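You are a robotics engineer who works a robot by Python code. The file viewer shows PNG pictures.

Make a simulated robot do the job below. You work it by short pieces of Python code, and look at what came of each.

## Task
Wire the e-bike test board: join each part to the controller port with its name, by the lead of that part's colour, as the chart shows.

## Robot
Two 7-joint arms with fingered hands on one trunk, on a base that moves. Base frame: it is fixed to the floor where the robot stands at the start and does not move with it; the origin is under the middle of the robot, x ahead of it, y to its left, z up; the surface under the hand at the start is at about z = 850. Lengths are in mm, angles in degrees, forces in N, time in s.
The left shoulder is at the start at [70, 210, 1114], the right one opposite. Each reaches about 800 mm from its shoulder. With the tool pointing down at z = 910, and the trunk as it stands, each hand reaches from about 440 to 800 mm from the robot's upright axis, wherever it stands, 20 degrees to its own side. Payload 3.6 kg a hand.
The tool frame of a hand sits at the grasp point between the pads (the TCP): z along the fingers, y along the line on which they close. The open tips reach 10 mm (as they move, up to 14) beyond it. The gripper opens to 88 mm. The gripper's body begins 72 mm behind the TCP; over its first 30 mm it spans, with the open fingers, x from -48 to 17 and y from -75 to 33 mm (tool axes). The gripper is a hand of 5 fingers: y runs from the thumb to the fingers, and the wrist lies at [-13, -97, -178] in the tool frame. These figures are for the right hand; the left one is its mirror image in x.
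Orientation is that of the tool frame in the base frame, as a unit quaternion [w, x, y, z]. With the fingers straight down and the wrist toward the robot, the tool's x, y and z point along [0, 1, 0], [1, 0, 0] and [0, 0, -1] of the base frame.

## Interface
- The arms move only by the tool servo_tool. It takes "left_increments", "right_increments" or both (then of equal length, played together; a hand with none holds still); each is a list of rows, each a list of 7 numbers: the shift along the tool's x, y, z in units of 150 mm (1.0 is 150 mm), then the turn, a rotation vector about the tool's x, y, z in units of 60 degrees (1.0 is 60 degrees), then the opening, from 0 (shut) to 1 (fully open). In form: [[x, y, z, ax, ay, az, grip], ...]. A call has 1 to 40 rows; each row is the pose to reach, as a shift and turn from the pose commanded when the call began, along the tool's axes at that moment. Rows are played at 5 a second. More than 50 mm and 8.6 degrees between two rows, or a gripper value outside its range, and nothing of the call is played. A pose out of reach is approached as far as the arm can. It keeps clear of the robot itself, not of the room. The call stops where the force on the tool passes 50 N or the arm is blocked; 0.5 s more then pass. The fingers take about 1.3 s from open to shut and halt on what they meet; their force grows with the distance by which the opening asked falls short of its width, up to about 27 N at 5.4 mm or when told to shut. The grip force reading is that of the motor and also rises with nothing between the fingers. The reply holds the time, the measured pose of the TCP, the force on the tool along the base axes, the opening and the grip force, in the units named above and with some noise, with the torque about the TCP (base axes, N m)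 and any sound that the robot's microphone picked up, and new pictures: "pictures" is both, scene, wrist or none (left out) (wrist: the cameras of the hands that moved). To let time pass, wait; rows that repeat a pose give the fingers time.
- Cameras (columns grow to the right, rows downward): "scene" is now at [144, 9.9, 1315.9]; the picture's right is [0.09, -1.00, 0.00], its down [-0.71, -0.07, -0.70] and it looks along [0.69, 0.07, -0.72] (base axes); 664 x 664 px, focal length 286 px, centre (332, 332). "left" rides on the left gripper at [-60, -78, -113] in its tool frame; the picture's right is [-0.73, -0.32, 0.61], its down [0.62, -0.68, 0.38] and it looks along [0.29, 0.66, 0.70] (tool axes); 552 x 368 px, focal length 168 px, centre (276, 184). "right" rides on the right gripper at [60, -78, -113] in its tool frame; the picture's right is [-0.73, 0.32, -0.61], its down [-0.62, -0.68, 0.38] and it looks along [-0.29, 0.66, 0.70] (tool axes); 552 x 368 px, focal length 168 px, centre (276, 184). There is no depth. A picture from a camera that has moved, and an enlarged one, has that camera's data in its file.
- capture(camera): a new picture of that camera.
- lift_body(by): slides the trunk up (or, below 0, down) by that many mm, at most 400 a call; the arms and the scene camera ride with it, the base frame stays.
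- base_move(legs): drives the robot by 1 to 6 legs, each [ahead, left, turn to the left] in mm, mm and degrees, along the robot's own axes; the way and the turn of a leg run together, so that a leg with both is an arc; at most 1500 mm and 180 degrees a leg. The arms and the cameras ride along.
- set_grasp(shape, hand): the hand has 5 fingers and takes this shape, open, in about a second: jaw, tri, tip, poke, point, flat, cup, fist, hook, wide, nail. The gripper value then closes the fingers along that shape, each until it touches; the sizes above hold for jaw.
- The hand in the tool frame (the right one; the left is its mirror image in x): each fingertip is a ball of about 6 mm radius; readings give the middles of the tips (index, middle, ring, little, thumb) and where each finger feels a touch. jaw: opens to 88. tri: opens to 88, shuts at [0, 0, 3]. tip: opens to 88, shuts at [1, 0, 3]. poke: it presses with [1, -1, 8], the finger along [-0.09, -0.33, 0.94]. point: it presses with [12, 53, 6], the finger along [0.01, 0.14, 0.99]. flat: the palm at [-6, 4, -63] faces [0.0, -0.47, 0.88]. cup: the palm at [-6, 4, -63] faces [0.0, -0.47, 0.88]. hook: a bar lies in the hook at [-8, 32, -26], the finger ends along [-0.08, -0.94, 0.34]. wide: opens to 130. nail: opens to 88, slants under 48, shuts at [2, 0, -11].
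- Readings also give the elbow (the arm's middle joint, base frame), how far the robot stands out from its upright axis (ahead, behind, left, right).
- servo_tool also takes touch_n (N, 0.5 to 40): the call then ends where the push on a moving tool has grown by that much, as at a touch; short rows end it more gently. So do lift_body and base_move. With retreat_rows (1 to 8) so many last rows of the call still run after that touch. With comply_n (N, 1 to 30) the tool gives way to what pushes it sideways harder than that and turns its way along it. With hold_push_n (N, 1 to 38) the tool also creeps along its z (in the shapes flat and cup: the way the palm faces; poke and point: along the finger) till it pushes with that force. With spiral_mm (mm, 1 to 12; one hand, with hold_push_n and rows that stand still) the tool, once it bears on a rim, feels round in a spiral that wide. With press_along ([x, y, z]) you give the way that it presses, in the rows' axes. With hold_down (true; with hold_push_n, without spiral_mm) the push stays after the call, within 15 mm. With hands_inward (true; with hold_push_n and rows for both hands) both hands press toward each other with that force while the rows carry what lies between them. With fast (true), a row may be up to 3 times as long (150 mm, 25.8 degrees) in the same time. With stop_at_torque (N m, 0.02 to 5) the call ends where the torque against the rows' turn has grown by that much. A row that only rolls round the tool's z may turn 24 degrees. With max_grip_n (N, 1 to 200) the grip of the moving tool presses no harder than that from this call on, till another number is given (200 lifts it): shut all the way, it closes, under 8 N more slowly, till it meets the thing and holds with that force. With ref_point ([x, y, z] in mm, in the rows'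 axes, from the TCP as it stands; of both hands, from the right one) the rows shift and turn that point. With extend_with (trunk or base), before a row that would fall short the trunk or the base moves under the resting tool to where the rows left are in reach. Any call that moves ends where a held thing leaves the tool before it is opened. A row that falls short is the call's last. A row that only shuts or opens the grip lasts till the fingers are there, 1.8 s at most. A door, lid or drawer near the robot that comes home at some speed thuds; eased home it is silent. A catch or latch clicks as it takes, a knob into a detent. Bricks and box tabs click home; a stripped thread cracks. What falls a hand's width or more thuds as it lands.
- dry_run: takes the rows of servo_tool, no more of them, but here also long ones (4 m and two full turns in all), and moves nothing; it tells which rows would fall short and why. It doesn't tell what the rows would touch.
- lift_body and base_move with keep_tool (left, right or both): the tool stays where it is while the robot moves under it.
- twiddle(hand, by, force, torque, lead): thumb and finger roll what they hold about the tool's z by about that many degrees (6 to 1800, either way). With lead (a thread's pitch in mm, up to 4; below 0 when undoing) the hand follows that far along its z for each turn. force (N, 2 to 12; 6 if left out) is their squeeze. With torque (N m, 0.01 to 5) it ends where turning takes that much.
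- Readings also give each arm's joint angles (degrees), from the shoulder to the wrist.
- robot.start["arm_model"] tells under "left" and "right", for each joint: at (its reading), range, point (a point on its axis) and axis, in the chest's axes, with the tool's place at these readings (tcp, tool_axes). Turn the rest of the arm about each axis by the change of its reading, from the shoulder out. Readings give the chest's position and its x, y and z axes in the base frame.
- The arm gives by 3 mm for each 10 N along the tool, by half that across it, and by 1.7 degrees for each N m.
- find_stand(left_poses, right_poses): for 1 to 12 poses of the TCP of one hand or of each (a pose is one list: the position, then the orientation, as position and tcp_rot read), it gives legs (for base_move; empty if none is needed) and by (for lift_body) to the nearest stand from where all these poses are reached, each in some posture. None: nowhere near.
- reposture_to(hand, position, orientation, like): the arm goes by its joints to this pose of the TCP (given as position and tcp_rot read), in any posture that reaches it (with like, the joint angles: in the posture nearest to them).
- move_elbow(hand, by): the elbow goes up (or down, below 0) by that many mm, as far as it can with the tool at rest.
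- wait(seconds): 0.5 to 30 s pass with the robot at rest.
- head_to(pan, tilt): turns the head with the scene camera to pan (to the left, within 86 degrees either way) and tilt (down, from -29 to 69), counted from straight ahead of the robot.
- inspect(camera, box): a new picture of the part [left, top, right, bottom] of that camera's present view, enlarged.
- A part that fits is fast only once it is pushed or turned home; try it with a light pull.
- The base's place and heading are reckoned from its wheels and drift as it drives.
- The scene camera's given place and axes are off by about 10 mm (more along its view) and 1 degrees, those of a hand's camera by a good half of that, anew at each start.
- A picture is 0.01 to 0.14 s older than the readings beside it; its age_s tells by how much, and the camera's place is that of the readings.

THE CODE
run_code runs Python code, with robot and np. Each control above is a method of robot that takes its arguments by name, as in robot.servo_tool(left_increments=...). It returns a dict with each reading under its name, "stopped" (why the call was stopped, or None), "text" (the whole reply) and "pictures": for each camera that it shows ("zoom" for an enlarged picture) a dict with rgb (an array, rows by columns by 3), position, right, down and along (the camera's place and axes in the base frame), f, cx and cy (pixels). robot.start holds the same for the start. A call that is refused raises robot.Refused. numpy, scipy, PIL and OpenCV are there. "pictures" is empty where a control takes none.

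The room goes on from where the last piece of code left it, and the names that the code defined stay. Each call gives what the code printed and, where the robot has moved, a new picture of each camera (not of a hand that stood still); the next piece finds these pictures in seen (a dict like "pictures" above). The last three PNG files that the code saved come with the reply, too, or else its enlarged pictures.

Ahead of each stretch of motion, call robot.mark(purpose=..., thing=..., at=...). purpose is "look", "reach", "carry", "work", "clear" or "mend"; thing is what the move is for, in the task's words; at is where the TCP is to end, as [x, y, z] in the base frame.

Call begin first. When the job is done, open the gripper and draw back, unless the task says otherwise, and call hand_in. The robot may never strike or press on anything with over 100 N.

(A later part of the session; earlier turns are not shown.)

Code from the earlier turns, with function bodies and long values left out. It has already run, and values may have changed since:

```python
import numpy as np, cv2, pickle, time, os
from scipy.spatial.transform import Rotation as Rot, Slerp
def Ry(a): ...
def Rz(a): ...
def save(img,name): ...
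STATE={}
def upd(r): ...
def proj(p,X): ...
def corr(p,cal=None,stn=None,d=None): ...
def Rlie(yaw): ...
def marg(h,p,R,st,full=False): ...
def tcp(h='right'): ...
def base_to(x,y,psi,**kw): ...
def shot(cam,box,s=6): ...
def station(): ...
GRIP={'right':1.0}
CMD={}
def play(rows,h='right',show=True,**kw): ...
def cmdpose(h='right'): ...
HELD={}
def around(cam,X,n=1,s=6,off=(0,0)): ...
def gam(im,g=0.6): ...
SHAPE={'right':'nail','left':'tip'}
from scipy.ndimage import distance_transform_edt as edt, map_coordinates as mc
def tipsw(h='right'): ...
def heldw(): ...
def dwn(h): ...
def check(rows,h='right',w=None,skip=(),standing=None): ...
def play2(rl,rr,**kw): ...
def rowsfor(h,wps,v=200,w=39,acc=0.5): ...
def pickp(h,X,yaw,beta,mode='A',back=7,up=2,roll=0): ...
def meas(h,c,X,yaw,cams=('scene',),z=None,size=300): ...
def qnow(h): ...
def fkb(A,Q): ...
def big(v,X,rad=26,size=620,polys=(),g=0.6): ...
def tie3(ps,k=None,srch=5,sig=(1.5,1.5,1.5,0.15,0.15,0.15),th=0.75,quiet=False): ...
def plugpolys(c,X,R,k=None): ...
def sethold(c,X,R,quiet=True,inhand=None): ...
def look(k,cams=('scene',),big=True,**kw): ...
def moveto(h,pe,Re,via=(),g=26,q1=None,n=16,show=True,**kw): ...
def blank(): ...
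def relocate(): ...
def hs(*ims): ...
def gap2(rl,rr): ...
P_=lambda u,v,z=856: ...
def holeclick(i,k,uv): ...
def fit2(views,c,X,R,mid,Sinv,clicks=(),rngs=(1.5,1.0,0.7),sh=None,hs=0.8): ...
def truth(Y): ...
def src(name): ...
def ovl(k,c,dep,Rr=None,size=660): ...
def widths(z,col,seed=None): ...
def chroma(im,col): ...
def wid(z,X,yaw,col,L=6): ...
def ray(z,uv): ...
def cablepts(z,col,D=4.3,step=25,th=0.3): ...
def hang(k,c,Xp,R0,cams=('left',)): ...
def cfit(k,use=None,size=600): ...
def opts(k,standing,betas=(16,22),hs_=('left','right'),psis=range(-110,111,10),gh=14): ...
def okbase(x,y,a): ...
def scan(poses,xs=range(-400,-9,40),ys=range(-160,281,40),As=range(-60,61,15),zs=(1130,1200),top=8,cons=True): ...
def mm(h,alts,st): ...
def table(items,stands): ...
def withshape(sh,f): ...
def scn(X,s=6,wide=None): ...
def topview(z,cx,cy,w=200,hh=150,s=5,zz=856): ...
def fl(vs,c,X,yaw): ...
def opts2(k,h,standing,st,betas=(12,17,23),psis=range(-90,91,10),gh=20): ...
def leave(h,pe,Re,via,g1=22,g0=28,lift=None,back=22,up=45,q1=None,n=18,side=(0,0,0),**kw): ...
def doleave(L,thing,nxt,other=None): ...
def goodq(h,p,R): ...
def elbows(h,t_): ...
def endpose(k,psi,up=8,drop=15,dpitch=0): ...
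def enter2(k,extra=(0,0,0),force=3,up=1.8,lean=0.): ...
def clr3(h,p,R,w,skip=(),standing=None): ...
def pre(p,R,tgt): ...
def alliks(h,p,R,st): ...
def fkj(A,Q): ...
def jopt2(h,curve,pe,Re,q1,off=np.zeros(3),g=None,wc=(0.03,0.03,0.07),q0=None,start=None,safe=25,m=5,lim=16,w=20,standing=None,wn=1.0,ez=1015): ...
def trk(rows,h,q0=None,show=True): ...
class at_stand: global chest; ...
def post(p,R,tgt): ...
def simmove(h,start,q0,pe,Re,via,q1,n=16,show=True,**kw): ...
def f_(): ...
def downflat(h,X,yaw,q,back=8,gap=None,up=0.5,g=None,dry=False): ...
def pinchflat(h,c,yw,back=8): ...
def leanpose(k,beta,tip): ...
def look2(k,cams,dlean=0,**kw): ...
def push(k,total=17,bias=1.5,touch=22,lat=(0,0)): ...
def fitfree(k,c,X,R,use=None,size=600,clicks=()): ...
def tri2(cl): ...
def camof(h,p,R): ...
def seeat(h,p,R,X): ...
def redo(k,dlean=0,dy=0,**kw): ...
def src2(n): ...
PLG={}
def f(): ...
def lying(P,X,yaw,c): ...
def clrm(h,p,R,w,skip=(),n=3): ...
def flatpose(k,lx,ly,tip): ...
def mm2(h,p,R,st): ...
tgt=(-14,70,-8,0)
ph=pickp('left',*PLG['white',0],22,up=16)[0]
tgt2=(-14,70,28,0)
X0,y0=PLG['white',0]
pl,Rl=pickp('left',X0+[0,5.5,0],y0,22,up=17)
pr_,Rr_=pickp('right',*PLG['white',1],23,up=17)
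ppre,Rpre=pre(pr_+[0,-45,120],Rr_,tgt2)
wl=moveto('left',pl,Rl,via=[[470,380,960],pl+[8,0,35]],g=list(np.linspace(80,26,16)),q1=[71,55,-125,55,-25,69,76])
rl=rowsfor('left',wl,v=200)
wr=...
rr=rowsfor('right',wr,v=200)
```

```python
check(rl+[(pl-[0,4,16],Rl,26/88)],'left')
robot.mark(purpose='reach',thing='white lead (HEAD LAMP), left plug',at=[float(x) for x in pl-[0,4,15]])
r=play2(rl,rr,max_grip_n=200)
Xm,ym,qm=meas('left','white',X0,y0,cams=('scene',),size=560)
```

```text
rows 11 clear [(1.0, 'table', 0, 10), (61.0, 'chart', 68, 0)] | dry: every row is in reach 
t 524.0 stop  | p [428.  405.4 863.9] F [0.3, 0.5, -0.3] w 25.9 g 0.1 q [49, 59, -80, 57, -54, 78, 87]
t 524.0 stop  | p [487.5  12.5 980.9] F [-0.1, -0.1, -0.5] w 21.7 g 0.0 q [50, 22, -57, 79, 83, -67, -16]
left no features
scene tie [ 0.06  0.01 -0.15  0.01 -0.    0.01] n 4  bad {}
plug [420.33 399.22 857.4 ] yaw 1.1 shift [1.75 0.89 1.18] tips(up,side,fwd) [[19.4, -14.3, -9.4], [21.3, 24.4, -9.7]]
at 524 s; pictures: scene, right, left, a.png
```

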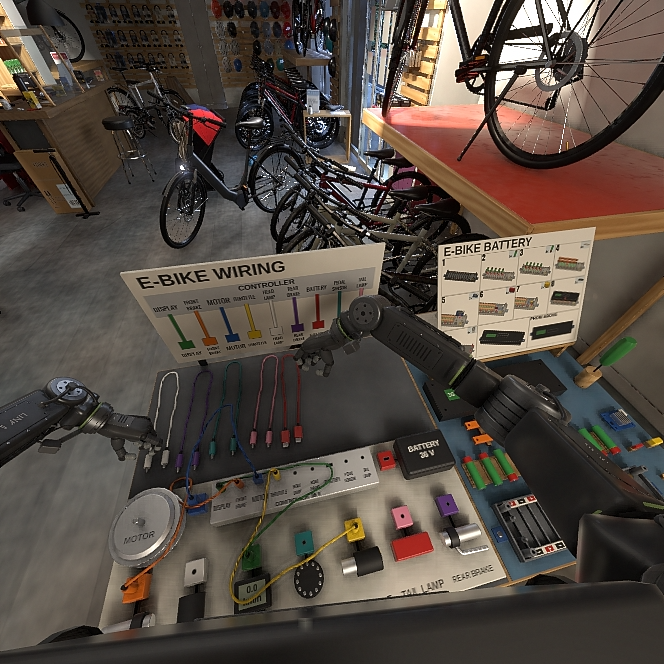

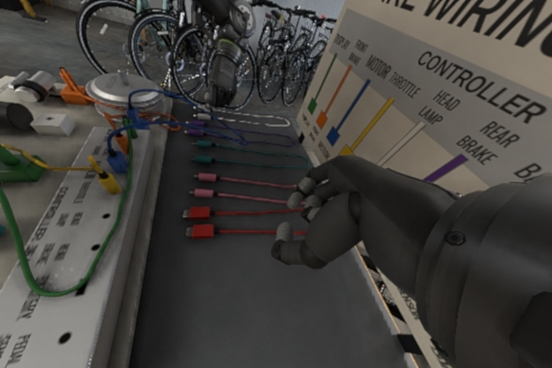

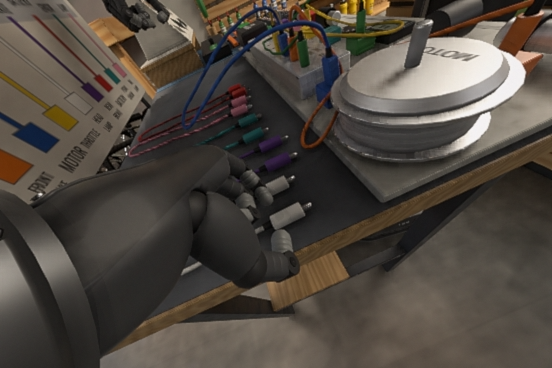

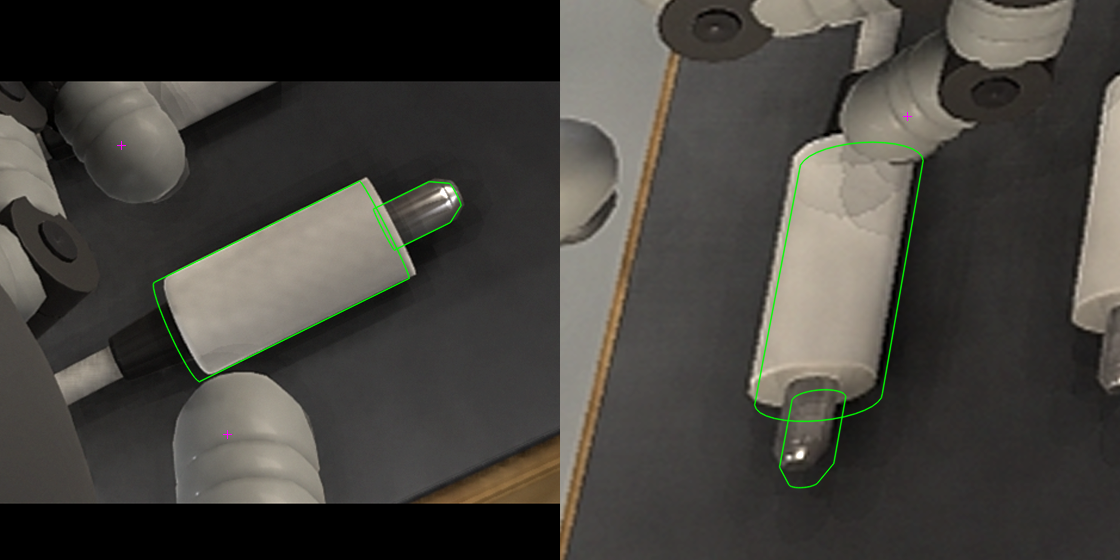

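```python
open('lib28.py','w').write('''
def down2(h,X,yaw,q,back=7.5,idx=14.2,g=20,slide=9,h1=9.5,h0=2.2,keep='index',dry=False,touch=2.5):
    """descend with one tip kept idx mm from the plug's axis, the last mm on a backward slant"""
    p,R=tcp(h); B=Rlie(yaw); m=q.mean(0); half0=abs(q[0,1]-q[1,1])/2; w0=STATE[h+'_gripper_width']; j=0 if keep=='index' else 1; sg=np.sign(q[j,1]-q[1-j,1]); lo=q[:,0].min()
    def row(hh,fwd,w):
        half=half0+(w-w0)/2; side=sg*(idx-half) if idx else 0; return (p+B@np.array([hh-lo,side-m[1],fwd-m[2]]),R,w/88)
    wm=(w0+g)/2 if abs(w0-g)>=3 else g
    rows=[row(lo-(lo-h1)*0.3,-back+slide*0.75,GRIP[h]*88 if abs(w0-g)>=6 else g),row(lo-(lo-h1)*0.7,-back+slide,g),row(h1,-back+slide,g)]+[row(h1+(h0-2.5-h1)*u,-back+slide*(1-min(1,u*1.25)),g) for u in (0.27,0.53,0.8,1.0)]
    t_=trk(rows,h)
    if dry: return rows
    r=play(rows,h,touch_n=touch,max_grip_n=5); d=(tcp(h)[0]-p)@B; print('   tips now',(q+d).round(1).tolist()); return r
def close2(h,c,yaw,back=7,grip=10,push=3,lift=(8,16,24)):
    B=Rlie(yaw); p,R=tcp(h); r=play([(p,R,0)]*2,h,hold_push_n=push,press_along=dwn(h),max_grip_n=5); print('  ',r[h+'_fingertips'][0],r[h+'_fingertips'][4])
    HELD['h']=h; HELD['h0']=2.2; p,R=tcp(h); mid=tipsw(h).mean(0); sethold(c,mid-B@np.array([2.2,0,-back]),B)
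    if lift: r=play([(p+[0,0,d],R,0) for d in lift],h,max_grip_n=grip); print('  ',r[h+'_fingertips'][0],r[h+'_fingertips'][4])
    return r
'''); exec(open('lib28.py').read())
q_=qm+[1.0,0,0]
rows=down2('left',Xm,ym,q_,idx=14.6,dry=True); check(rows,'left')
for p_,R_,g_ in rows: print((p_-tcp('left')[0]).round(1),round(g_*88))
blank()
```

```text
rows 7 err 0.0 margins [5, 5, 6, 5, 5, 5, 5] end [51, 55, -87, 51, -49, 76, 83] min elbow z 1178 max step 2
rows 7 clear [(-1.2, 'table', 0, 6)] | dry: every row is in reach 
[-8.8 -3.4 -3.3] 20
[-11.   -3.5  -7.6] 20
[-11.   -3.5 -10.9] 20
[ -8.   -3.4 -13.5] 20
[ -5.1  -3.4 -16.1] 20
[ -2.   -3.3 -18.7] 20
[ -2.   -3.3 -20.7] 20
at 524 s; pictures: scene, a.png
```

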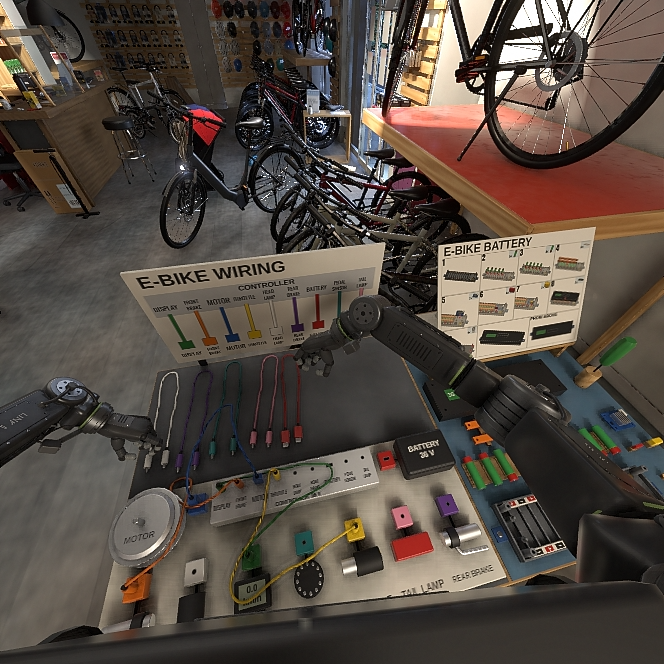

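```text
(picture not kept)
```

```python
r=down2('left',Xm,ym,q_,idx=14.6)
Xm2,ym2,qm2=meas('left','white',Xm,ym,cams=('scene',),size=620)
save(gam(around('scene',np.array([425,383,858.]),1,6)['rgb']),'b')
```

```text
rows 7 err 0.0 margins [5, 5, 6, 5, 5, 5, 5] end [51, 55, -87, 51, -49, 76, 83] min elbow z 1178 max step 2
t 526.3 stop stopped in row 7 (left hand): the force on the tool changed by as much as w | p [425.2 400.3 845.1] F [-0.1, 1.1, 0.6] w 20.4 g 0.2 q [47, 56, -80, 54, -53, 77, 86]
   > left_touch: [[2.2, 11.9, -4.7], -, -, -, [1.4, -13.2, -4.5]]
   tips now [[1.6, -19.3, -6.5], [3.5, 19.4, -6.8]]
left tie [ 1.76  2.21  0.54 -0.01 -0.04  0.14] n 1  bad {}
scene tie [ 0.07  0.04 -0.18  0.01 -0.01  0.01] n 4  bad {}
plug [421.91 401.42 856.84] yaw 1.1 shift [ 0.72 -0.98 -0.23] tips(up,side,fwd) [[1.5, -15.1, -5.7], [2.3, 16.6, -5.7]]
at 526 s; pictures: scene, left, a.png, b.png
```

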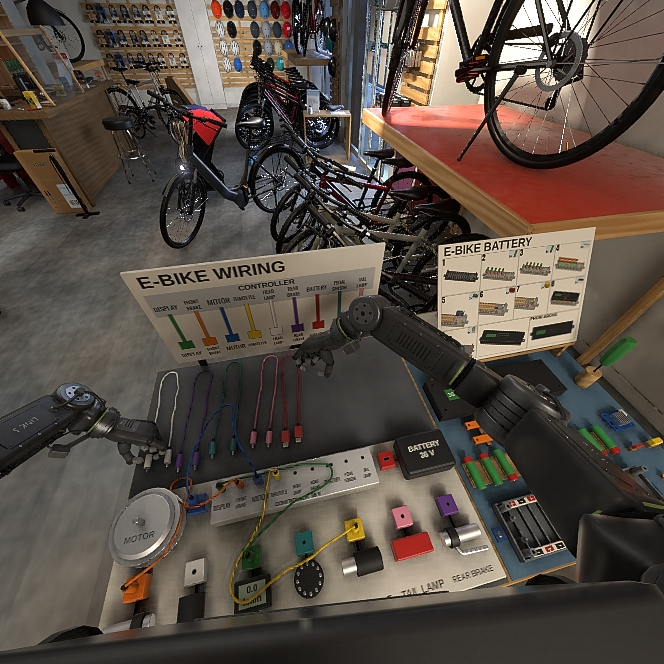

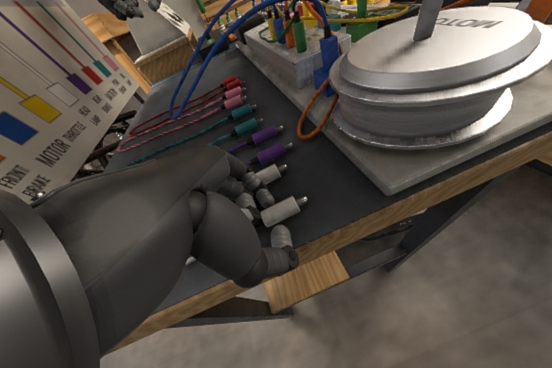

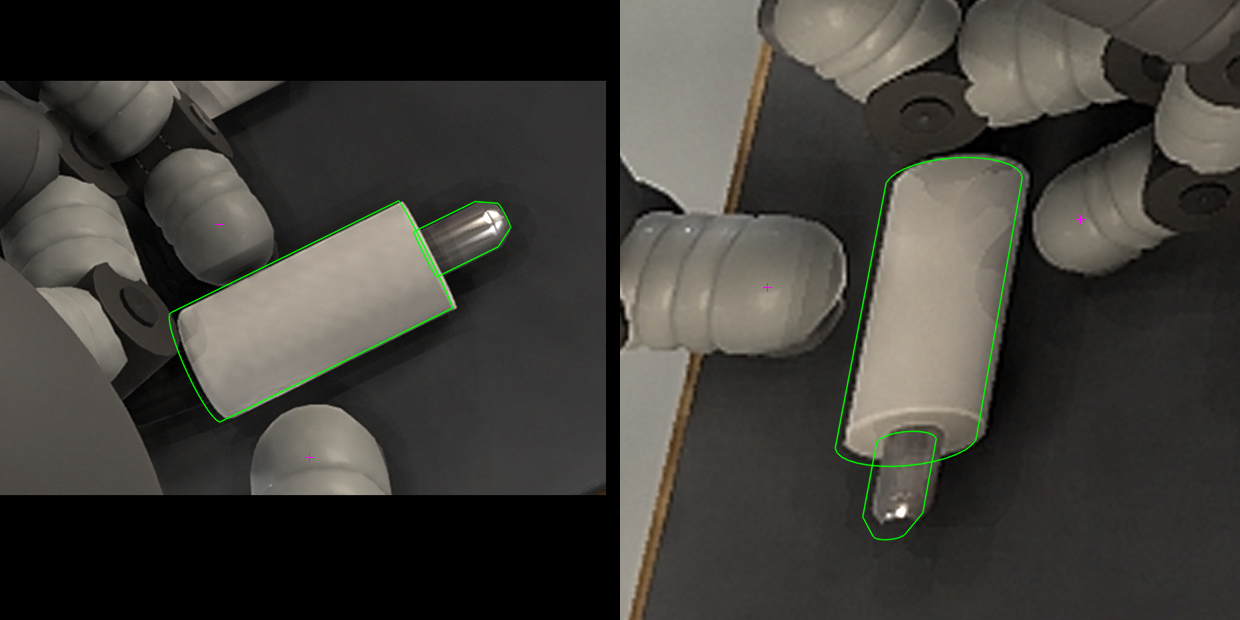

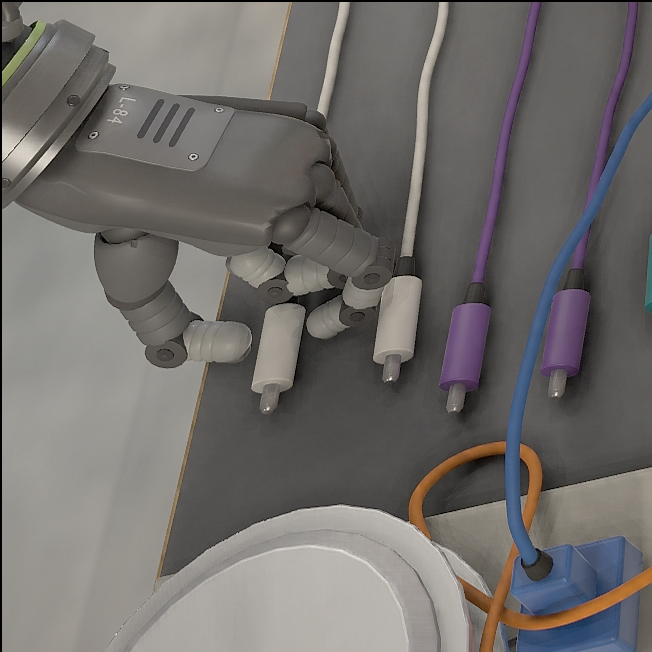

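```python
p,R=cmdpose('left'); play([(p+[2.2,0.0,0.4],R,GRIP['left'])],'left',show=False)
r=close2('left','white',ym2,back=7.5)
look(None,('scene',),size=560)
```

```text
t 528.7 stop  | p [427.8 401.4 844.5] F [1.4, 0.5, 2.7] w 8.7 g 5.1 q [47, 55, -80, 52, -53, 77, 85]
   > left_touch: [[-1.6, 6.6, -8.8], -, -, -, [-1.4, -9.5, -10.5]]
   [-2.9, 7.8, -11.3] [-2.4, -13.4, -11.8]
t 529.9 stop  | p [427.  400.6 867.2] F [-0.6, -0.7, -0.3] w 7.3 g 4.8 q [49, 59, -80, 59, -54, 77, 89]
   > left_touch: [[-2.3, 4.9, -9.8], -, -, -, [-2.9, -8.0, -12.1]]
   [-2.9, 7.8, -10.6] [-2.4, -13.4, -11.8]
left no features
scene tie [ 0.06  0.02 -0.16  0.01 -0.    0.01] n 4  bad {}
pts [('l', 0, 52), ('l', 1, 24), ('s', 0, 14)] shift [ 2.37 -0.22  1.11] sd tip [0.62 0.79 1.45] sd ang [0.84 1.49]
held: pitch 25.2 skew -1.4 pinch (h,side,fwd) [ 2.12 -0.04 -9.11]
at 530 s; pictures: scene, left, a.png
```

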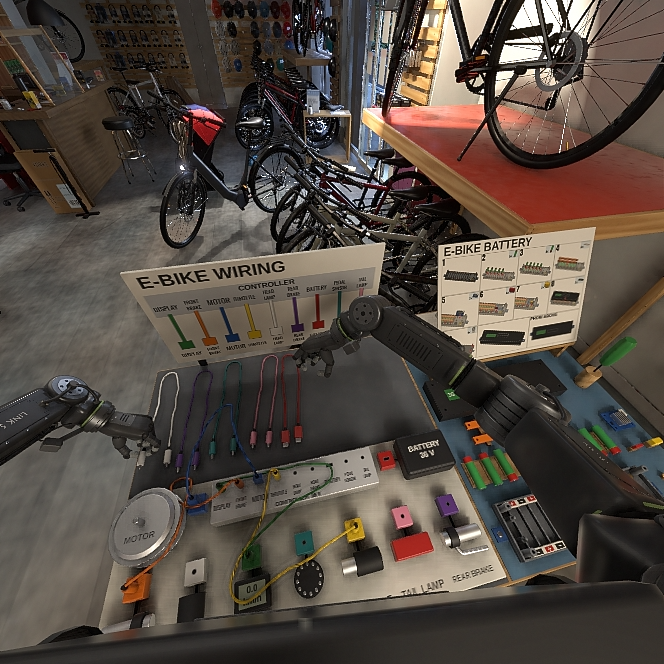

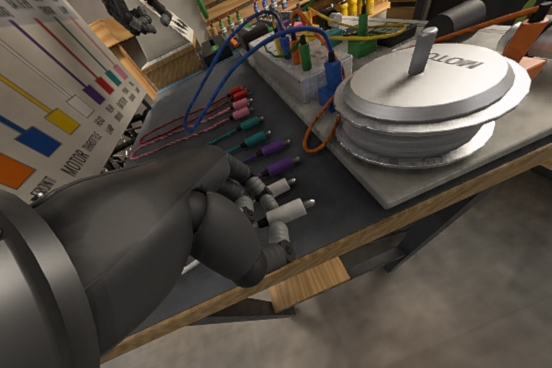

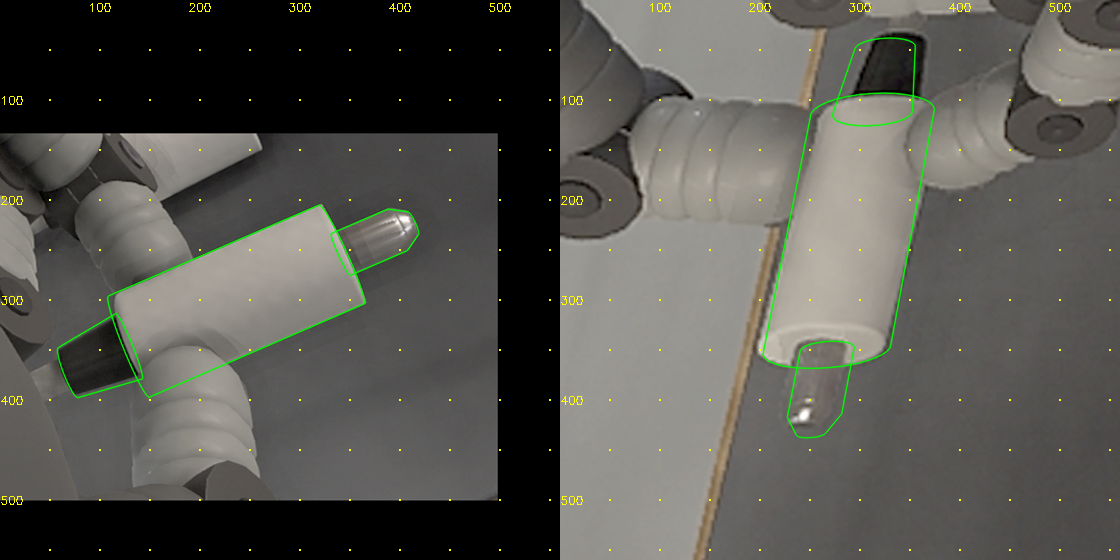

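```python
def keepsim(h,p,R,q,st0,st1,n=12):
    A=ARM[h]; o=[]
    for u in np.linspace(0,1,n):
        st=np.array(st0)+(np.array(st1)-st0)*u; Rb=Rz(st[2]); q,e,m,P=A.ik(Rb.T@(p-[st[0],st[1],st[3]]),Rb.T@R,q,it=16,center=2); o.append((round(e),round(m)))
    print('keep',h,o,q.round(0).astype(int).tolist()); return q
HL=dict(HELD); h='left'; p,R=cmdpose(h); X,Rp=heldw(); print(STATE['left_grasp_force'])
for dp,yaw_ in ((35,0),(50,0),(50,15),(65,10)):
    Re=Rz(yaw_)@Ry(-dp)@R; Xe=np.array([345,415,975.]); pe=Xe-Re@HELD['X']
    rows=rowsfor(h,[(X+[-8,2,35]-(Ry(-dp*0.2)@R)@HELD['X'],Ry(-dp*0.2)@R,0),(pe,Re,0)],v=150,w=36); print(dp,yaw_); t_=trk(rows,h); print(clr3(h,pe,Re,13))
    keepsim(h,pe,Re,t_[-1][0],station(),(-14,70,28,1303)); gap2([(pe,Re,0)],[pickp('right',*PLG['white',1],23,up=2)+(0,)])
blank()
```

```text
4.8
35 0
rows 8 err 0.0 margins [5, 9, 15, 23, 32, 36, 32, 31] end [44, 100, -83, 113, -45, 36, 70] min elbow z 1192 max step 11
[(65.8, 'motor', 4), (71.7, 'axle', 4), (112.5, 'board', 0)]
keep left [(0, 31), (0, 32), (0, 34), (0, 35), (0, 33), (0, 30), (0, 28), (0, 25), (0, 23), (0, 21), (0, 19), (0, 18)] [62, 44, -78, 88, -72, 63, 90]
hands gap 95
50 0
rows 10 err 0.0 margins [5, 10, 17, 25, 32, 40, 34, 29, 27, 26] end [48, 105, -93, 118, -26, 23, 40] min elbow z 1192 max step 12
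[(66.9, 'motor', 4), (70.3, 'axle', 6), (114.5, 'board', 0)]
keep left [(0, 26), (0, 27), (0, 28), (0, 29), (0, 31), (0, 33), (0, 34), (0, 37), (0, 38), (0, 36), (0, 34), (0, 32)] [56, 51, -75, 97, -73, 49, 81]
hands gap 98
50 15
rows 10 err 0.0 margins [5, 10, 18, 28, 38, 36, 30, 24, 21, 20] end [55, 107, -101, 124, -35, 9, 56] min elbow z 1193 max step 11
[(69.5, 'motor', 3), (77.0, 'axle', 6), (114.5, 'board', 13)]
keep left [(0, 20), (0, 21), (0, 22), (0, 23), (0, 25), (0, 26), (0, 28), (0, 30), (0, 32), (0, 35), (0, 36), (0, 33)] [42, 51, -59, 104, -95, 48, 104]
hands gap 91
65 10
rows 12 err 0.0 margins [5, 10, 17, 26, 36, 41, 35, 29, 25, 21, 20, 19] end [82, 113, -128, 125, -10, 9, 11] min elbow z 1192 max step 21
[(69.0, 'motor', 4), (70.0, 'axle', 8), (114.2, 'p_blue', 8)]
keep left [(0, 18), (0, 20), (0, 21), (0, 22), (0, 23), (0, 24), (0, 26), (0, 27), (0, 27), (0, 28), (0, 29), (0, 30)] [82, 56, -117, 108, -49, 9, 62]
hands gap 96
at 530 s; pictures: a.png
```

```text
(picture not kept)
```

```python
dp=40; Re=Ry(-dp)@R; Xe=np.array([348,422,972.]); pe=Xe-Re@HELD['X']
rows=rowsfor(h,[(X+[-8,2,35]-(Ry(-dp*0.2)@R)@HELD['X'],Ry(-dp*0.2)@R,0),(pe,Re,0)],v=150,w=36)
robot.mark(purpose='carry',thing='white plug toward the HEAD LAMP socket',at=[float(x) for x in pe])
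r=play(rows,h,max_grip_n=10); print(r['left_fingertips'][0],r['left_fingertips'][4])
if not r['stopped']:
    robot.mark(purpose='reach',thing='white lead (HEAD LAMP), right plug',at=[float(x) for x in pr_])
    base_to(*tgt2[:3],keep_tool='left'); CMD.clear(); relocate(); print(station(),tcp('left')[0],tcp('right')[0],qnow('left'),qnow('right'),STATE['left_gripper_width'],STATE['left_grasp_force'])
    v=scn(np.array([424,365,856.]),6); X2,y2=fl([v],'white',PLG['white',1][0],0); print(X2,y2); save(hs(big(v,X2,rad=50,size=600,polys=plugpolys('white',X2,Rlie(y2))),gam(scn(np.array([420,380,900.]),2.5)['rgb'])),'a')
```

```text
t 532.0 stop  | p [361.9 421.9 967.8] F [-0.2, -0.9, -0.6] w 7.0 g 4.0 q [41, 102, -82, 113, -38, 32, 59]
   > left_touch: [[-3.2, 5.6, -9.7], -, -, -, [-1.9, -7.6, -10.0]]
[-2.9, 7.8, -10.6] [-2.4, -12.9, -10.7]
base [-8.9, 70.8, 29.1] None
located [-0.52 -2.63 -0.55] n 14 res 0.02 0.07 d [ 0.04  0.04 -0.   -0.    0.   -0.  ]
(np.float64(-10.387630580905574), np.float64(73.44557119709448), np.float64(28.549662567103383), np.float64(1302.8)) [358.09 423.22 967.  ] [426.93 323.36 981.3 ] [ 58.9  47.  -75.1  91.4 -73.9  59.5  87. ] [ 50.4  21.7 -56.7  79.1  83.1 -67.1 -16.2] 7.6 4.5
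scene tie [ 0.02 -0.   -0.04 -0.    0.    0.01] n 4  bad {}
[425.97 364.24 855.94] 24.0581568141098
scene tie [ 0.75  0.16 -0.32 -0.01  0.06  0.01] n 8  bad {}
at 538 s; pictures: scene, right, left, a.png
```

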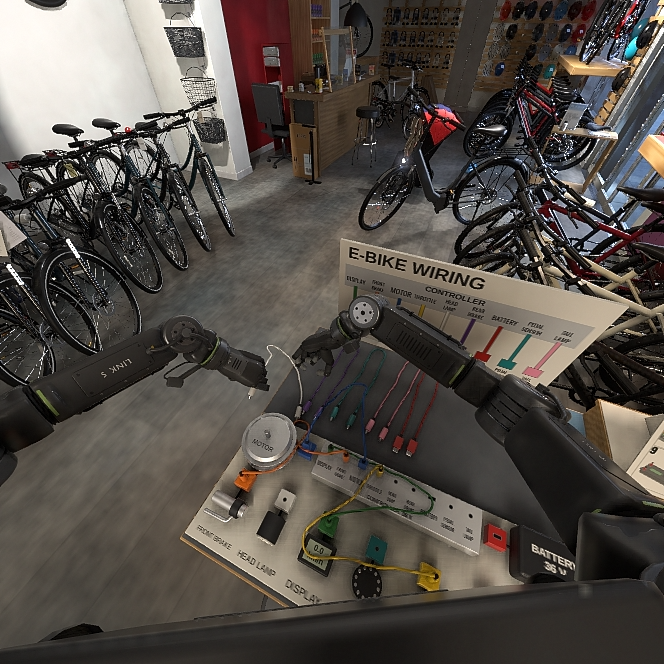

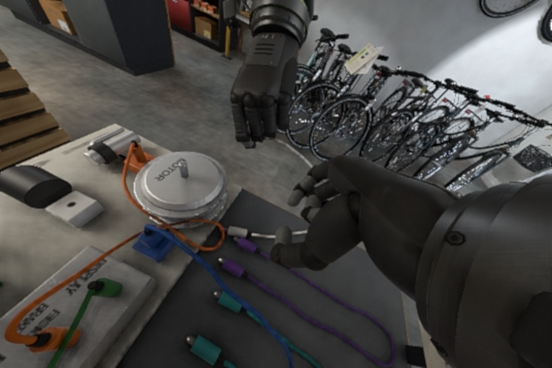

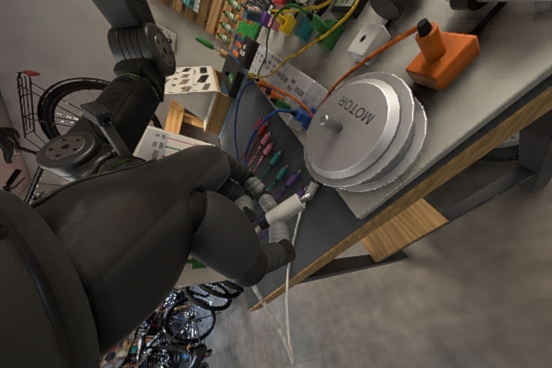

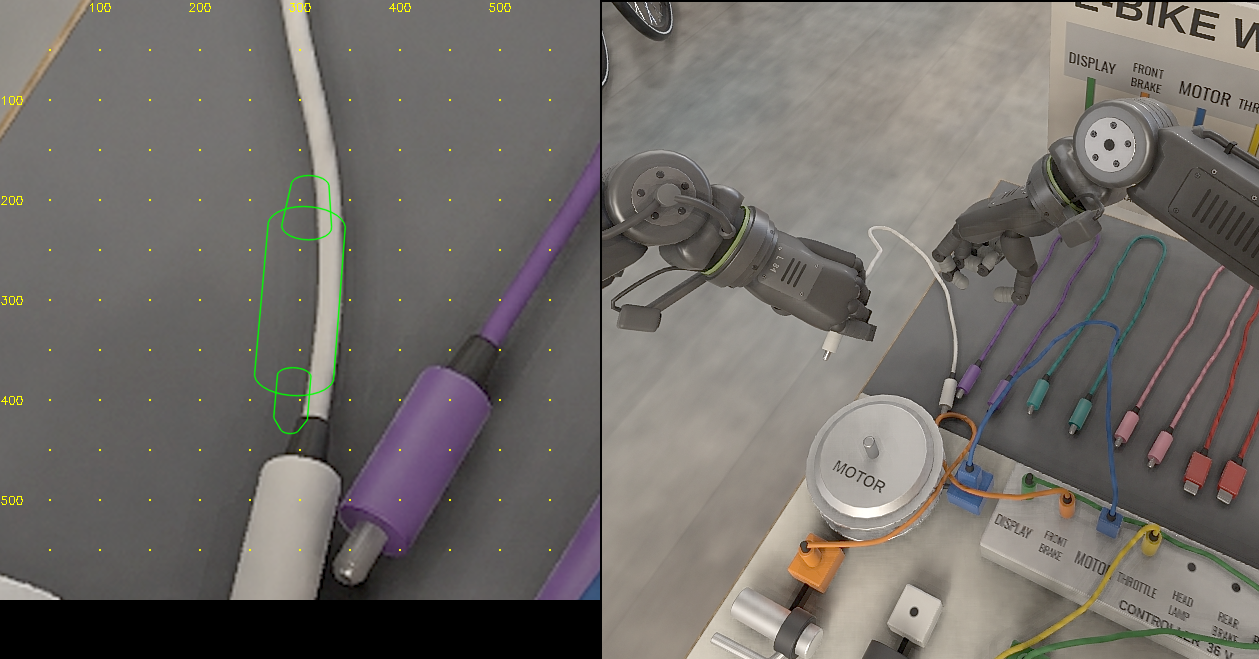

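```python
v=scn(np.array([392,348,856.]),6); X2,y2=fl([v],'white',[388,345,856],22); print(X2,y2); PLG['white',1]=(X2,y2); PLG.pop(('white',0),None)
print(fl([v],'purple',PLG['purple',0][0],-2))
save(hs(big(v,X2,rad=55,size=700,polys=plugpolys('white',X2,Rlie(y2))),topview(v,400,350,w=140,hh=140)),'a')
for h_ in ('right','left'):
  for b in (22,):
    for back in (7,10):
      p_,R_=pickp(h_,X2,y2,b,up=2.2,back=back); print(h_,b,back,clrm(h_,p_,R_,20,skip=[('white',1)]),clr3(h_,p_,R_,20),marg(h_,p_,R_,station()))
print(STATE['text'] if 'text' in STATE else '')
```

```text
scene tie [ 0.02 -0.   -0.04 -0.    0.    0.01] n 4  bad {}
[387.9  345.97 855.97] 16.159019955397692
(array([407.93, 333.37, 855.96]), np.float64(-2.1123260872850684))
right 22 7 [(-9.8, 'purple0', 'body', 13), (4.0, 'purple1', 'body', 17), (12.3, 'purple1', 'collar', 17)] [(2.2, 'table', 0), (30.6, 'board', 4), (35.8, 'motor', 4)] 28
right 22 10 [(-9.9, 'purple0', 'body', 13), (5.0, 'purple1', 'body', 17), (10.9, 'purple0', 'collar', 15)] [(2.2, 'table', 0), (33.5, 'board', 4), (38.8, 'motor', 4)] 28
left 22 7 [(-8.5, 'purple0', 'body', 0), (-1.5, 'purple0', 'collar', 47), (1.6, 'purple0', 'cable', 47)] [(2.2, 'table', 0), (30.2, 'board', 17), (36.4, 'motor', 17)] 4
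left 22 10 [(-9.3, 'purple0', 'body', 0), (-1.0, 'purple0', 'collar', 47), (1.7, 'purple0', 'cable', 47)] [(2.2, 'table', 0), (33.0, 'board', 17), (39.4, 'motor', 17)] -1
at 538 s; pictures: a.png
```

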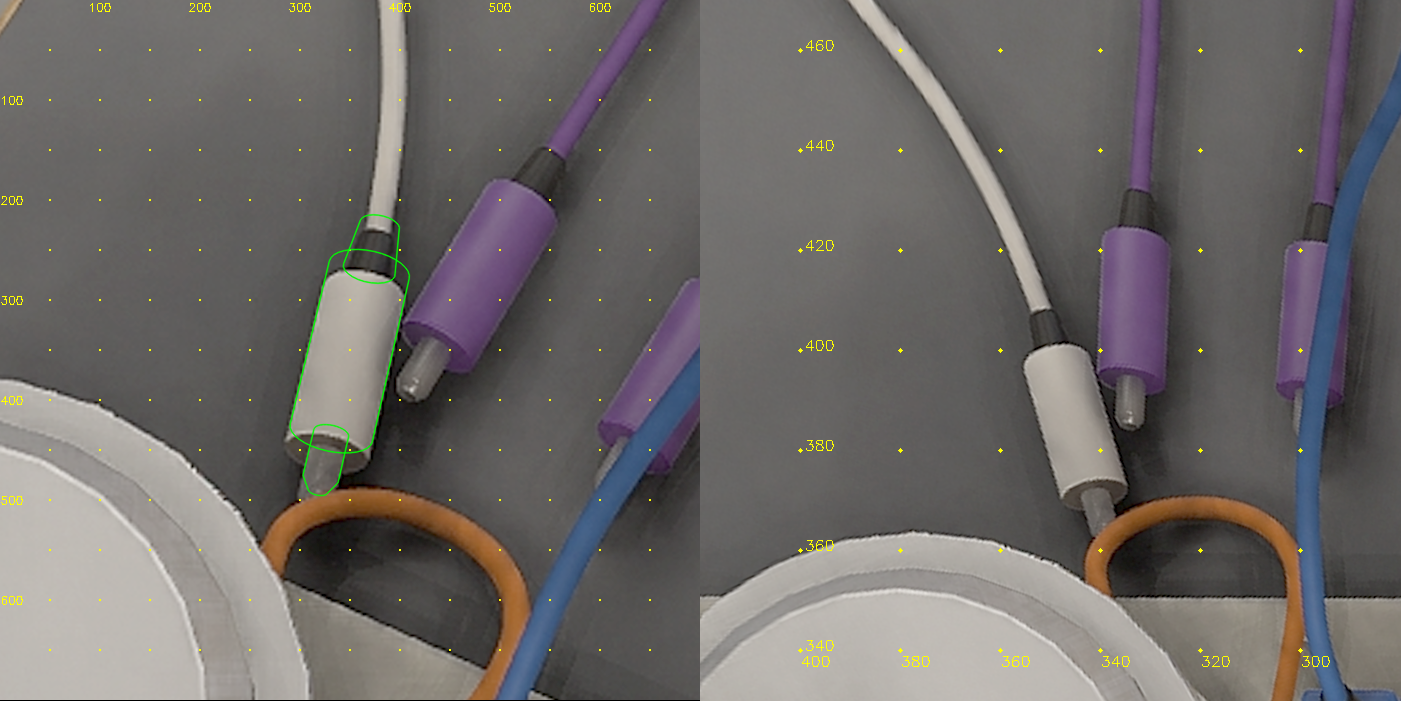

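```python
h='left'; p,R=cmdpose(h); X,Rp=heldw(); print(X,Rp[:,2])
for Xe in ([480,410,990],[470,410,1010],[500,400,1000]):
  for dp,yaw_ in ((0,0),(12,0),(20,0),(12,20),(25,20),(25,35)):
    Re=Rz(yaw_)@Ry(dp)@R; pe=np.array(Xe)-Re@HELD['X']; rows=rowsfor(h,[(pe,Re,0)],v=150,w=36); t_=trk(rows,h,show=False)
    print(Xe,dp,yaw_,'err %.1f margin %d'%(max(x[1] for x in t_),min(x[2] for x in t_)),clr3(h,pe,Re,13)[0],end=' '); gap2(rows,[tcp('right')+(0,)])
vr=shot('right',[150,40,450,300],3); save(gam(vr['rgb']),'a')
```

```text
[344.95 425.57 973.24] [-0.73 -0.01 -0.69]
[480, 410, 990] 0 0 err 0.0 margin 14 (138.2, 'table', 0) hands gap -2
[480, 410, 990] 12 0 err 0.0 margin 1 (136.5, 'table', 0) hands gap -4
[480, 410, 990] 20 0 err 11.2 margin 1 (131.6, 'chart', 64) hands gap -4
[480, 410, 990] 12 20 err 0.0 margin 17 (136.5, 'table', 0) hands gap -1
[480, 410, 990] 25 20 err 0.1 margin 1 (130.7, 'chart', 64) hands gap 0
[480, 410, 990] 25 35 err 0.0 margin 15 (134.5, 'table', 0) hands gap 3
[470, 410, 1010] 0 0 err 0.0 margin 14 (158.2, 'table', 0) hands gap 0
[470, 410, 1010] 12 0 err 0.0 margin 2 (148.8, 'chart', 64) hands gap -0
[470, 410, 1010] 20 0 err 3.7 margin 1 (141.4, 'chart', 64) hands gap -1
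[470, 410, 1010] 12 20 err 0.0 margin 17 (149.3, 'chart', 64) hands gap -2
[470, 410, 1010] 25 20 err 0.0 margin 3 (140.0, 'chart', 64) hands gap -2
[470, 410, 1010] 25 35 err 0.0 margin 16 (147.9, 'chart', 64) hands gap 1
[500, 400, 1000] 0 0 err 0.0 margin 12 (127.2, 'chart', 60) hands gap -2
[500, 400, 1000] 12 0 err 3.9 margin 1 (117.5, 'chart', 64) hands gap -4
[500, 400, 1000] 20 0 err 19.5 margin 1 (110.1, 'chart', 64) hands gap -4
[500, 400, 1000] 12 20 err 0.0 margin 16 (117.6, 'chart', 64) hands gap -8
[500, 400, 1000] 25 20 err 12.4 margin 1 (108.4, 'chart', 64) hands gap -7
[500, 400, 1000] 25 35 err 0.0 margin 13 (116.5, 'chart', 64) hands gap 0
at 538 s; pictures: a.png
```

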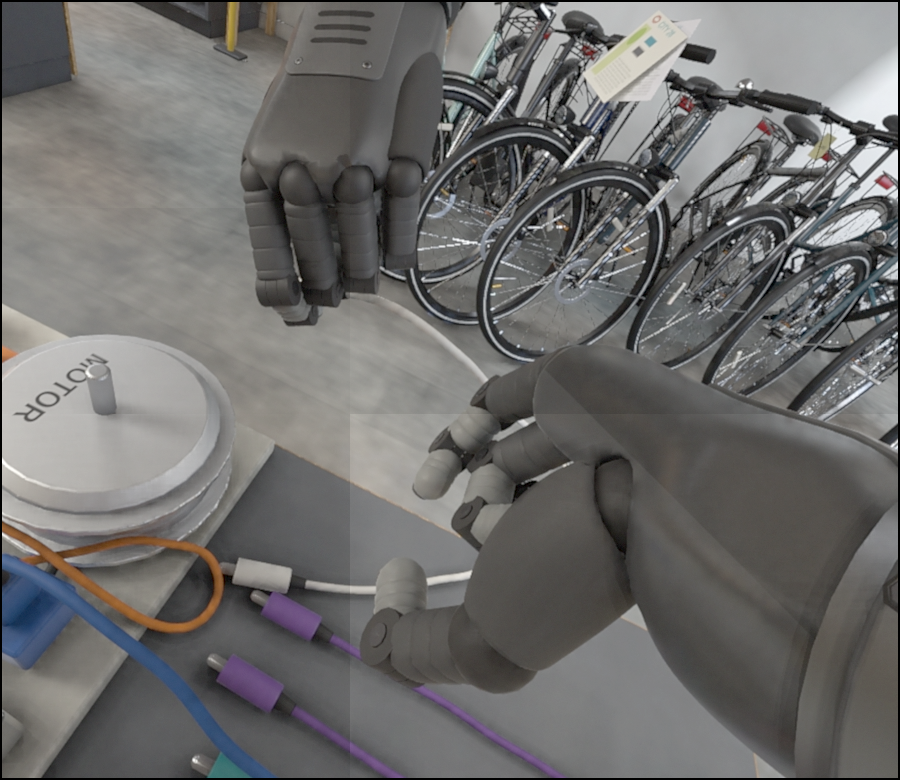

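```python
Re=Rz(12)@Ry(8)@R; Xe=np.array([470,434,985.]); pe=Xe-Re@HELD['X']; rows=rowsfor(h,[(pe,Re,0)],v=90,w=30); trk(rows,h); gap2(rows,[tcp('right')+(0,)])
robot.mark(purpose='mend',thing='white lead: draw its free plug clear of the purple plug',at=[float(x) for x in pe])
r=play(rows,h,max_grip_n=11); print(r['left_fingertips'][0],r['left_fingertips'][4])
v=scn(np.array([410,360,856.]),5); save(hs(topview(v,420,360,w=160,hh=140),gam(scn(np.array([420,380,900.]),2.5)['rgb'])),'a')
```

```text
rows 10 err 0.0 margins [21, 21, 20, 20, 19, 18, 17, 16, 15, 15] end [71, 21, -81, 50, -67, 66, 89] min elbow z 1190 max step 6
hands gap 11
t 540.9 stop  | p [482.4 435.9 976.5] F [0.1, -0.1, -0.2] w 7.1 g 4.7 q [69, 21, -76, 51, -72, 68, 90]
   > left_touch: [[-2.1, 5.0, -10.0], -, -, -, [-2.1, -8.3, -11.9]]
[-3.1, 9.0, -10.2] [-2.2, -11.4, -11.5]
scene tie [ 0.02 -0.02 -0.1  -0.01  0.    0.01] n 4  bad {}
scene tie [ 0.69  0.11 -0.34 -0.02  0.05  0.  ] n 8  bad {}
at 541 s; pictures: scene, left, a.png
```

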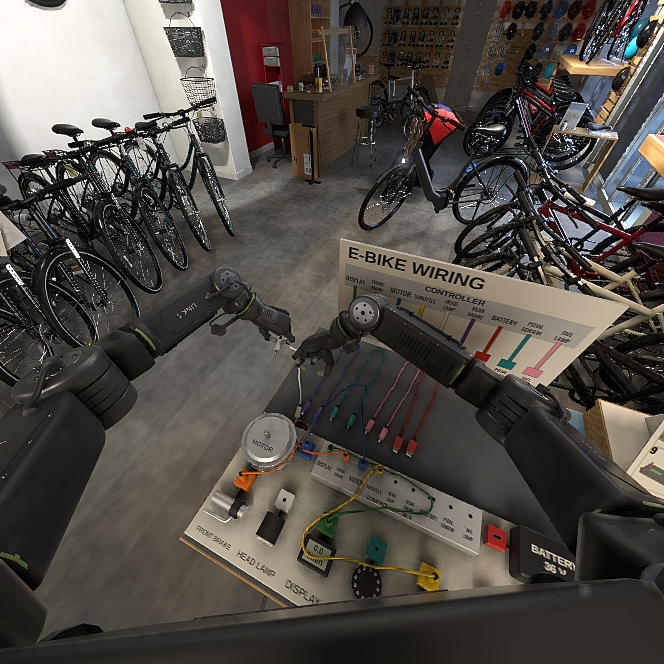

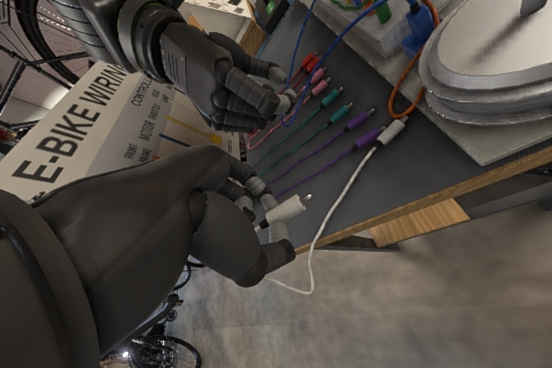

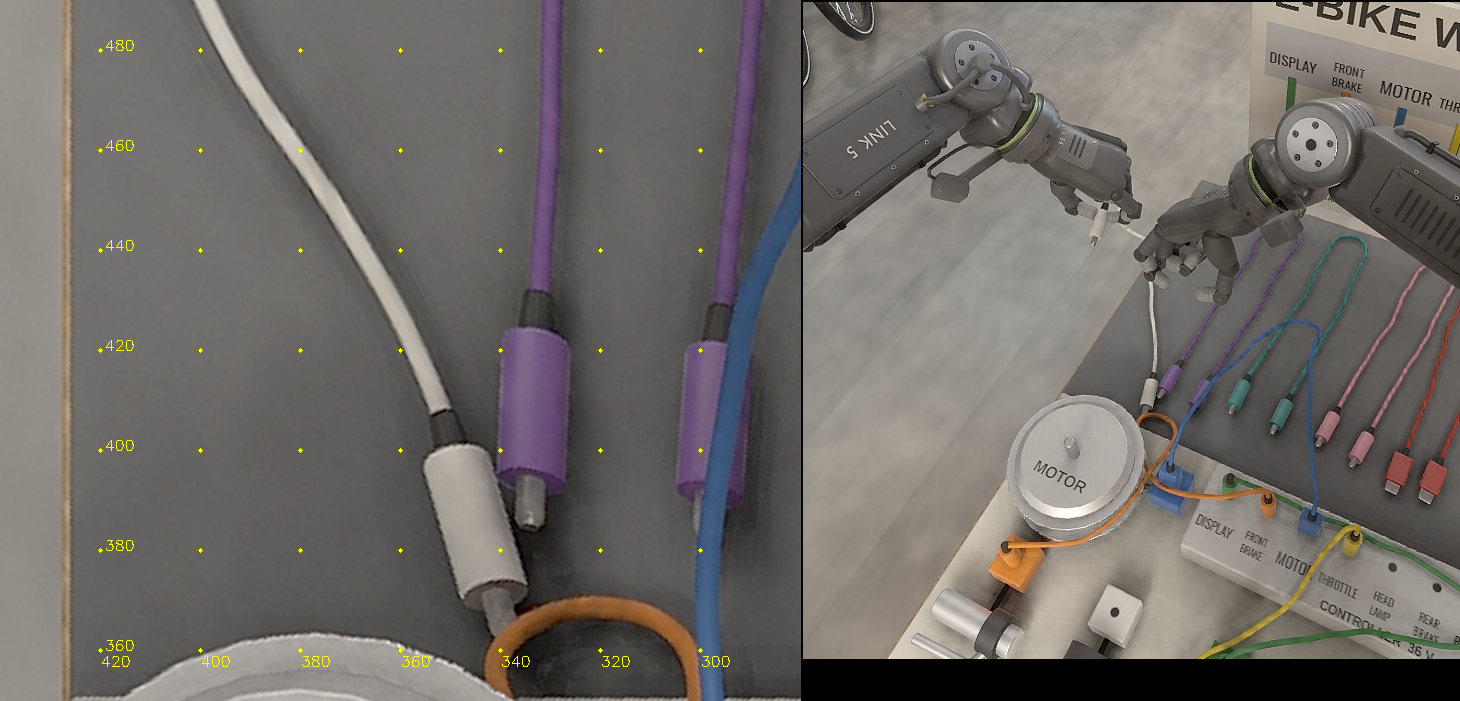

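```python
HELD['h']='left'
zl=shot('left',[280,90,440,250],5); tie3([zl,shot('left',[0,0,552,368],2.5)],None,sig=(1.5,1.5,1.5,.15,.15,.15)); zl=corr(zl)
zr=shot('right',[190,180,330,270],6); tie3([zr,shot('right',[0,0,552,368],2.5)],None,sig=(1.5,1.5,1.5,.15,.15,.15)); zr=corr(zr)
def ridge(v,xs,z,y0,y1):
    out=[]
    for x in xs:
        ys=np.arange(y0,y1,0.25); P=np.c_[np.full(len(ys),x),ys,np.full(len(ys),z)]; u=proj(v,P); g=mc(v['rgb'].astype(float).min(2),[u[:,1],u[:,0]],order=1)
        m=g>(g.max()+np.median(g))/2; i=g.argmax(); a=b=i
        while a>0 and m[a-1]: a-=1
        while b<len(m)-1 and m[b+1]: b+=1
        out.append((ys[a]+ys[b])/2)
    return np.array(out)
xs=np.arange(415,480,10.)
for z in (852,856,862,870): print(z,ridge(v,xs,z,340,415).round(1),ridge(zl,xs,z,340,415).round(1),ridge(zr,xs[:3],z,340,415).round(1))
save(hs(gam(zl['rgb']),gam(zr['rgb'])),'a')
```

```text
left tie [ 1.57  0.4   0.6  -0.04 -0.01  0.05] n 8  bad {}
right tie [ 0.86  1.43 -0.58  0.04 -0.05 -0.05] n 1  bad {}
852 [355.4 359.8 364.9 370.9 377.5 384.5 391.4] [352.  356.8 362.2 368.5 374.9 381.5 387.8] [356.6 361.  366.2]
856 [354.8 359.4 364.6 370.6 377.4 384.5 391.2] [354.5 359.2 364.9 371.2 377.5 384.2 390.5] [354.9 359.2 364.5]
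862 [354.  358.8 364.4 370.4 377.2 384.5 391. ] [358.5 363.2 369.  375.2 381.6 388.2 394.2] [352.1 356.6 361.9]
870 [353.  358.  363.9 370.2 377.5 384.2 390.2] [363.6 368.6 374.4 380.6 387.1 393.6 399.5] [348.6 353.1 358.2]
at 541 s; pictures: a.png
```

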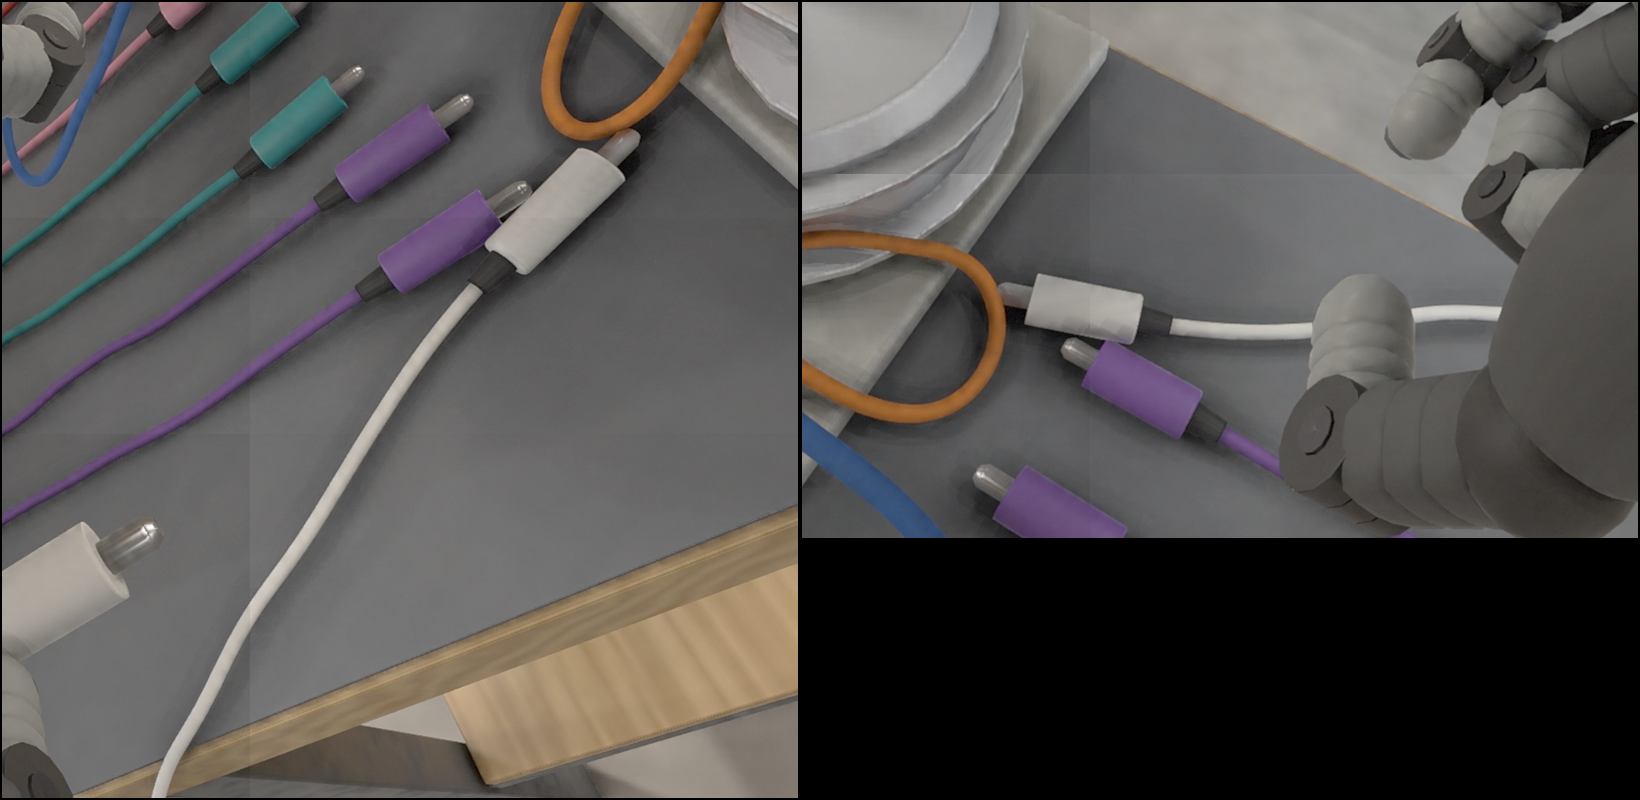

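```python
HL=dict(HELD); h='right'; Xc=np.array([440,367.6,856.]); off=truth(Xc)[0]-Xc; print(off)
pc_,Rc_=pickp(h,Xc-off*[1,1,0],20,22,back=0,up=14)
p,R=cmdpose(h); Rm=Slerp([0,1],Rot.from_matrix([R,Rc_]))(0.6).as_matrix()
rows=rowsfor(h,[(pc_+[-4,-14,55],Rm,16),(pc_,Rc_,16,110)],v=160,w=36); trk(rows+[(pc_-[0,0,12],Rc_,0),(pc_+[46,24,-10],Rc_,0)],h); check(rows,h)
gap2([tcp('left')+(0,)],rows); gap2([tcp('left')+(0,)],[(pc_+[46,24,-10],Rc_,0)]); print(clrm(h,pc_-[0,0,12],Rc_,16,skip=[('white',1)])); blank()
```

```text
[-4.56  3.87  3.37]
rows 10 err 68.4 margins [14, 15, 14, 13, 12, 3, 3, 3, 3, 3] end [60, -11, -63, 5, 100, -70, -75] min elbow z 1129 max step 26
rows 8 clear [(14.1, 'table', 0, 7), (84.4, 'chart', 68, 2)] | dry: right hand would fall short: row 6, 7, 8 (row 6: the arm is stretched; short by 6.0 mm and 1.0 degrees; the last pose is in reach with the trunk moved by -50.0 mm; with extend_with the robot looks for a place from which the rows are in reach) 
hands gap 7
hands gap 48
[(-0.6, 'purple0', 'cable', 17), (17.5, 'purple0', 'collar', 14), (23.4, 'purple0', 'body', 13)]
at 541 s; pictures: scene, a.png
```

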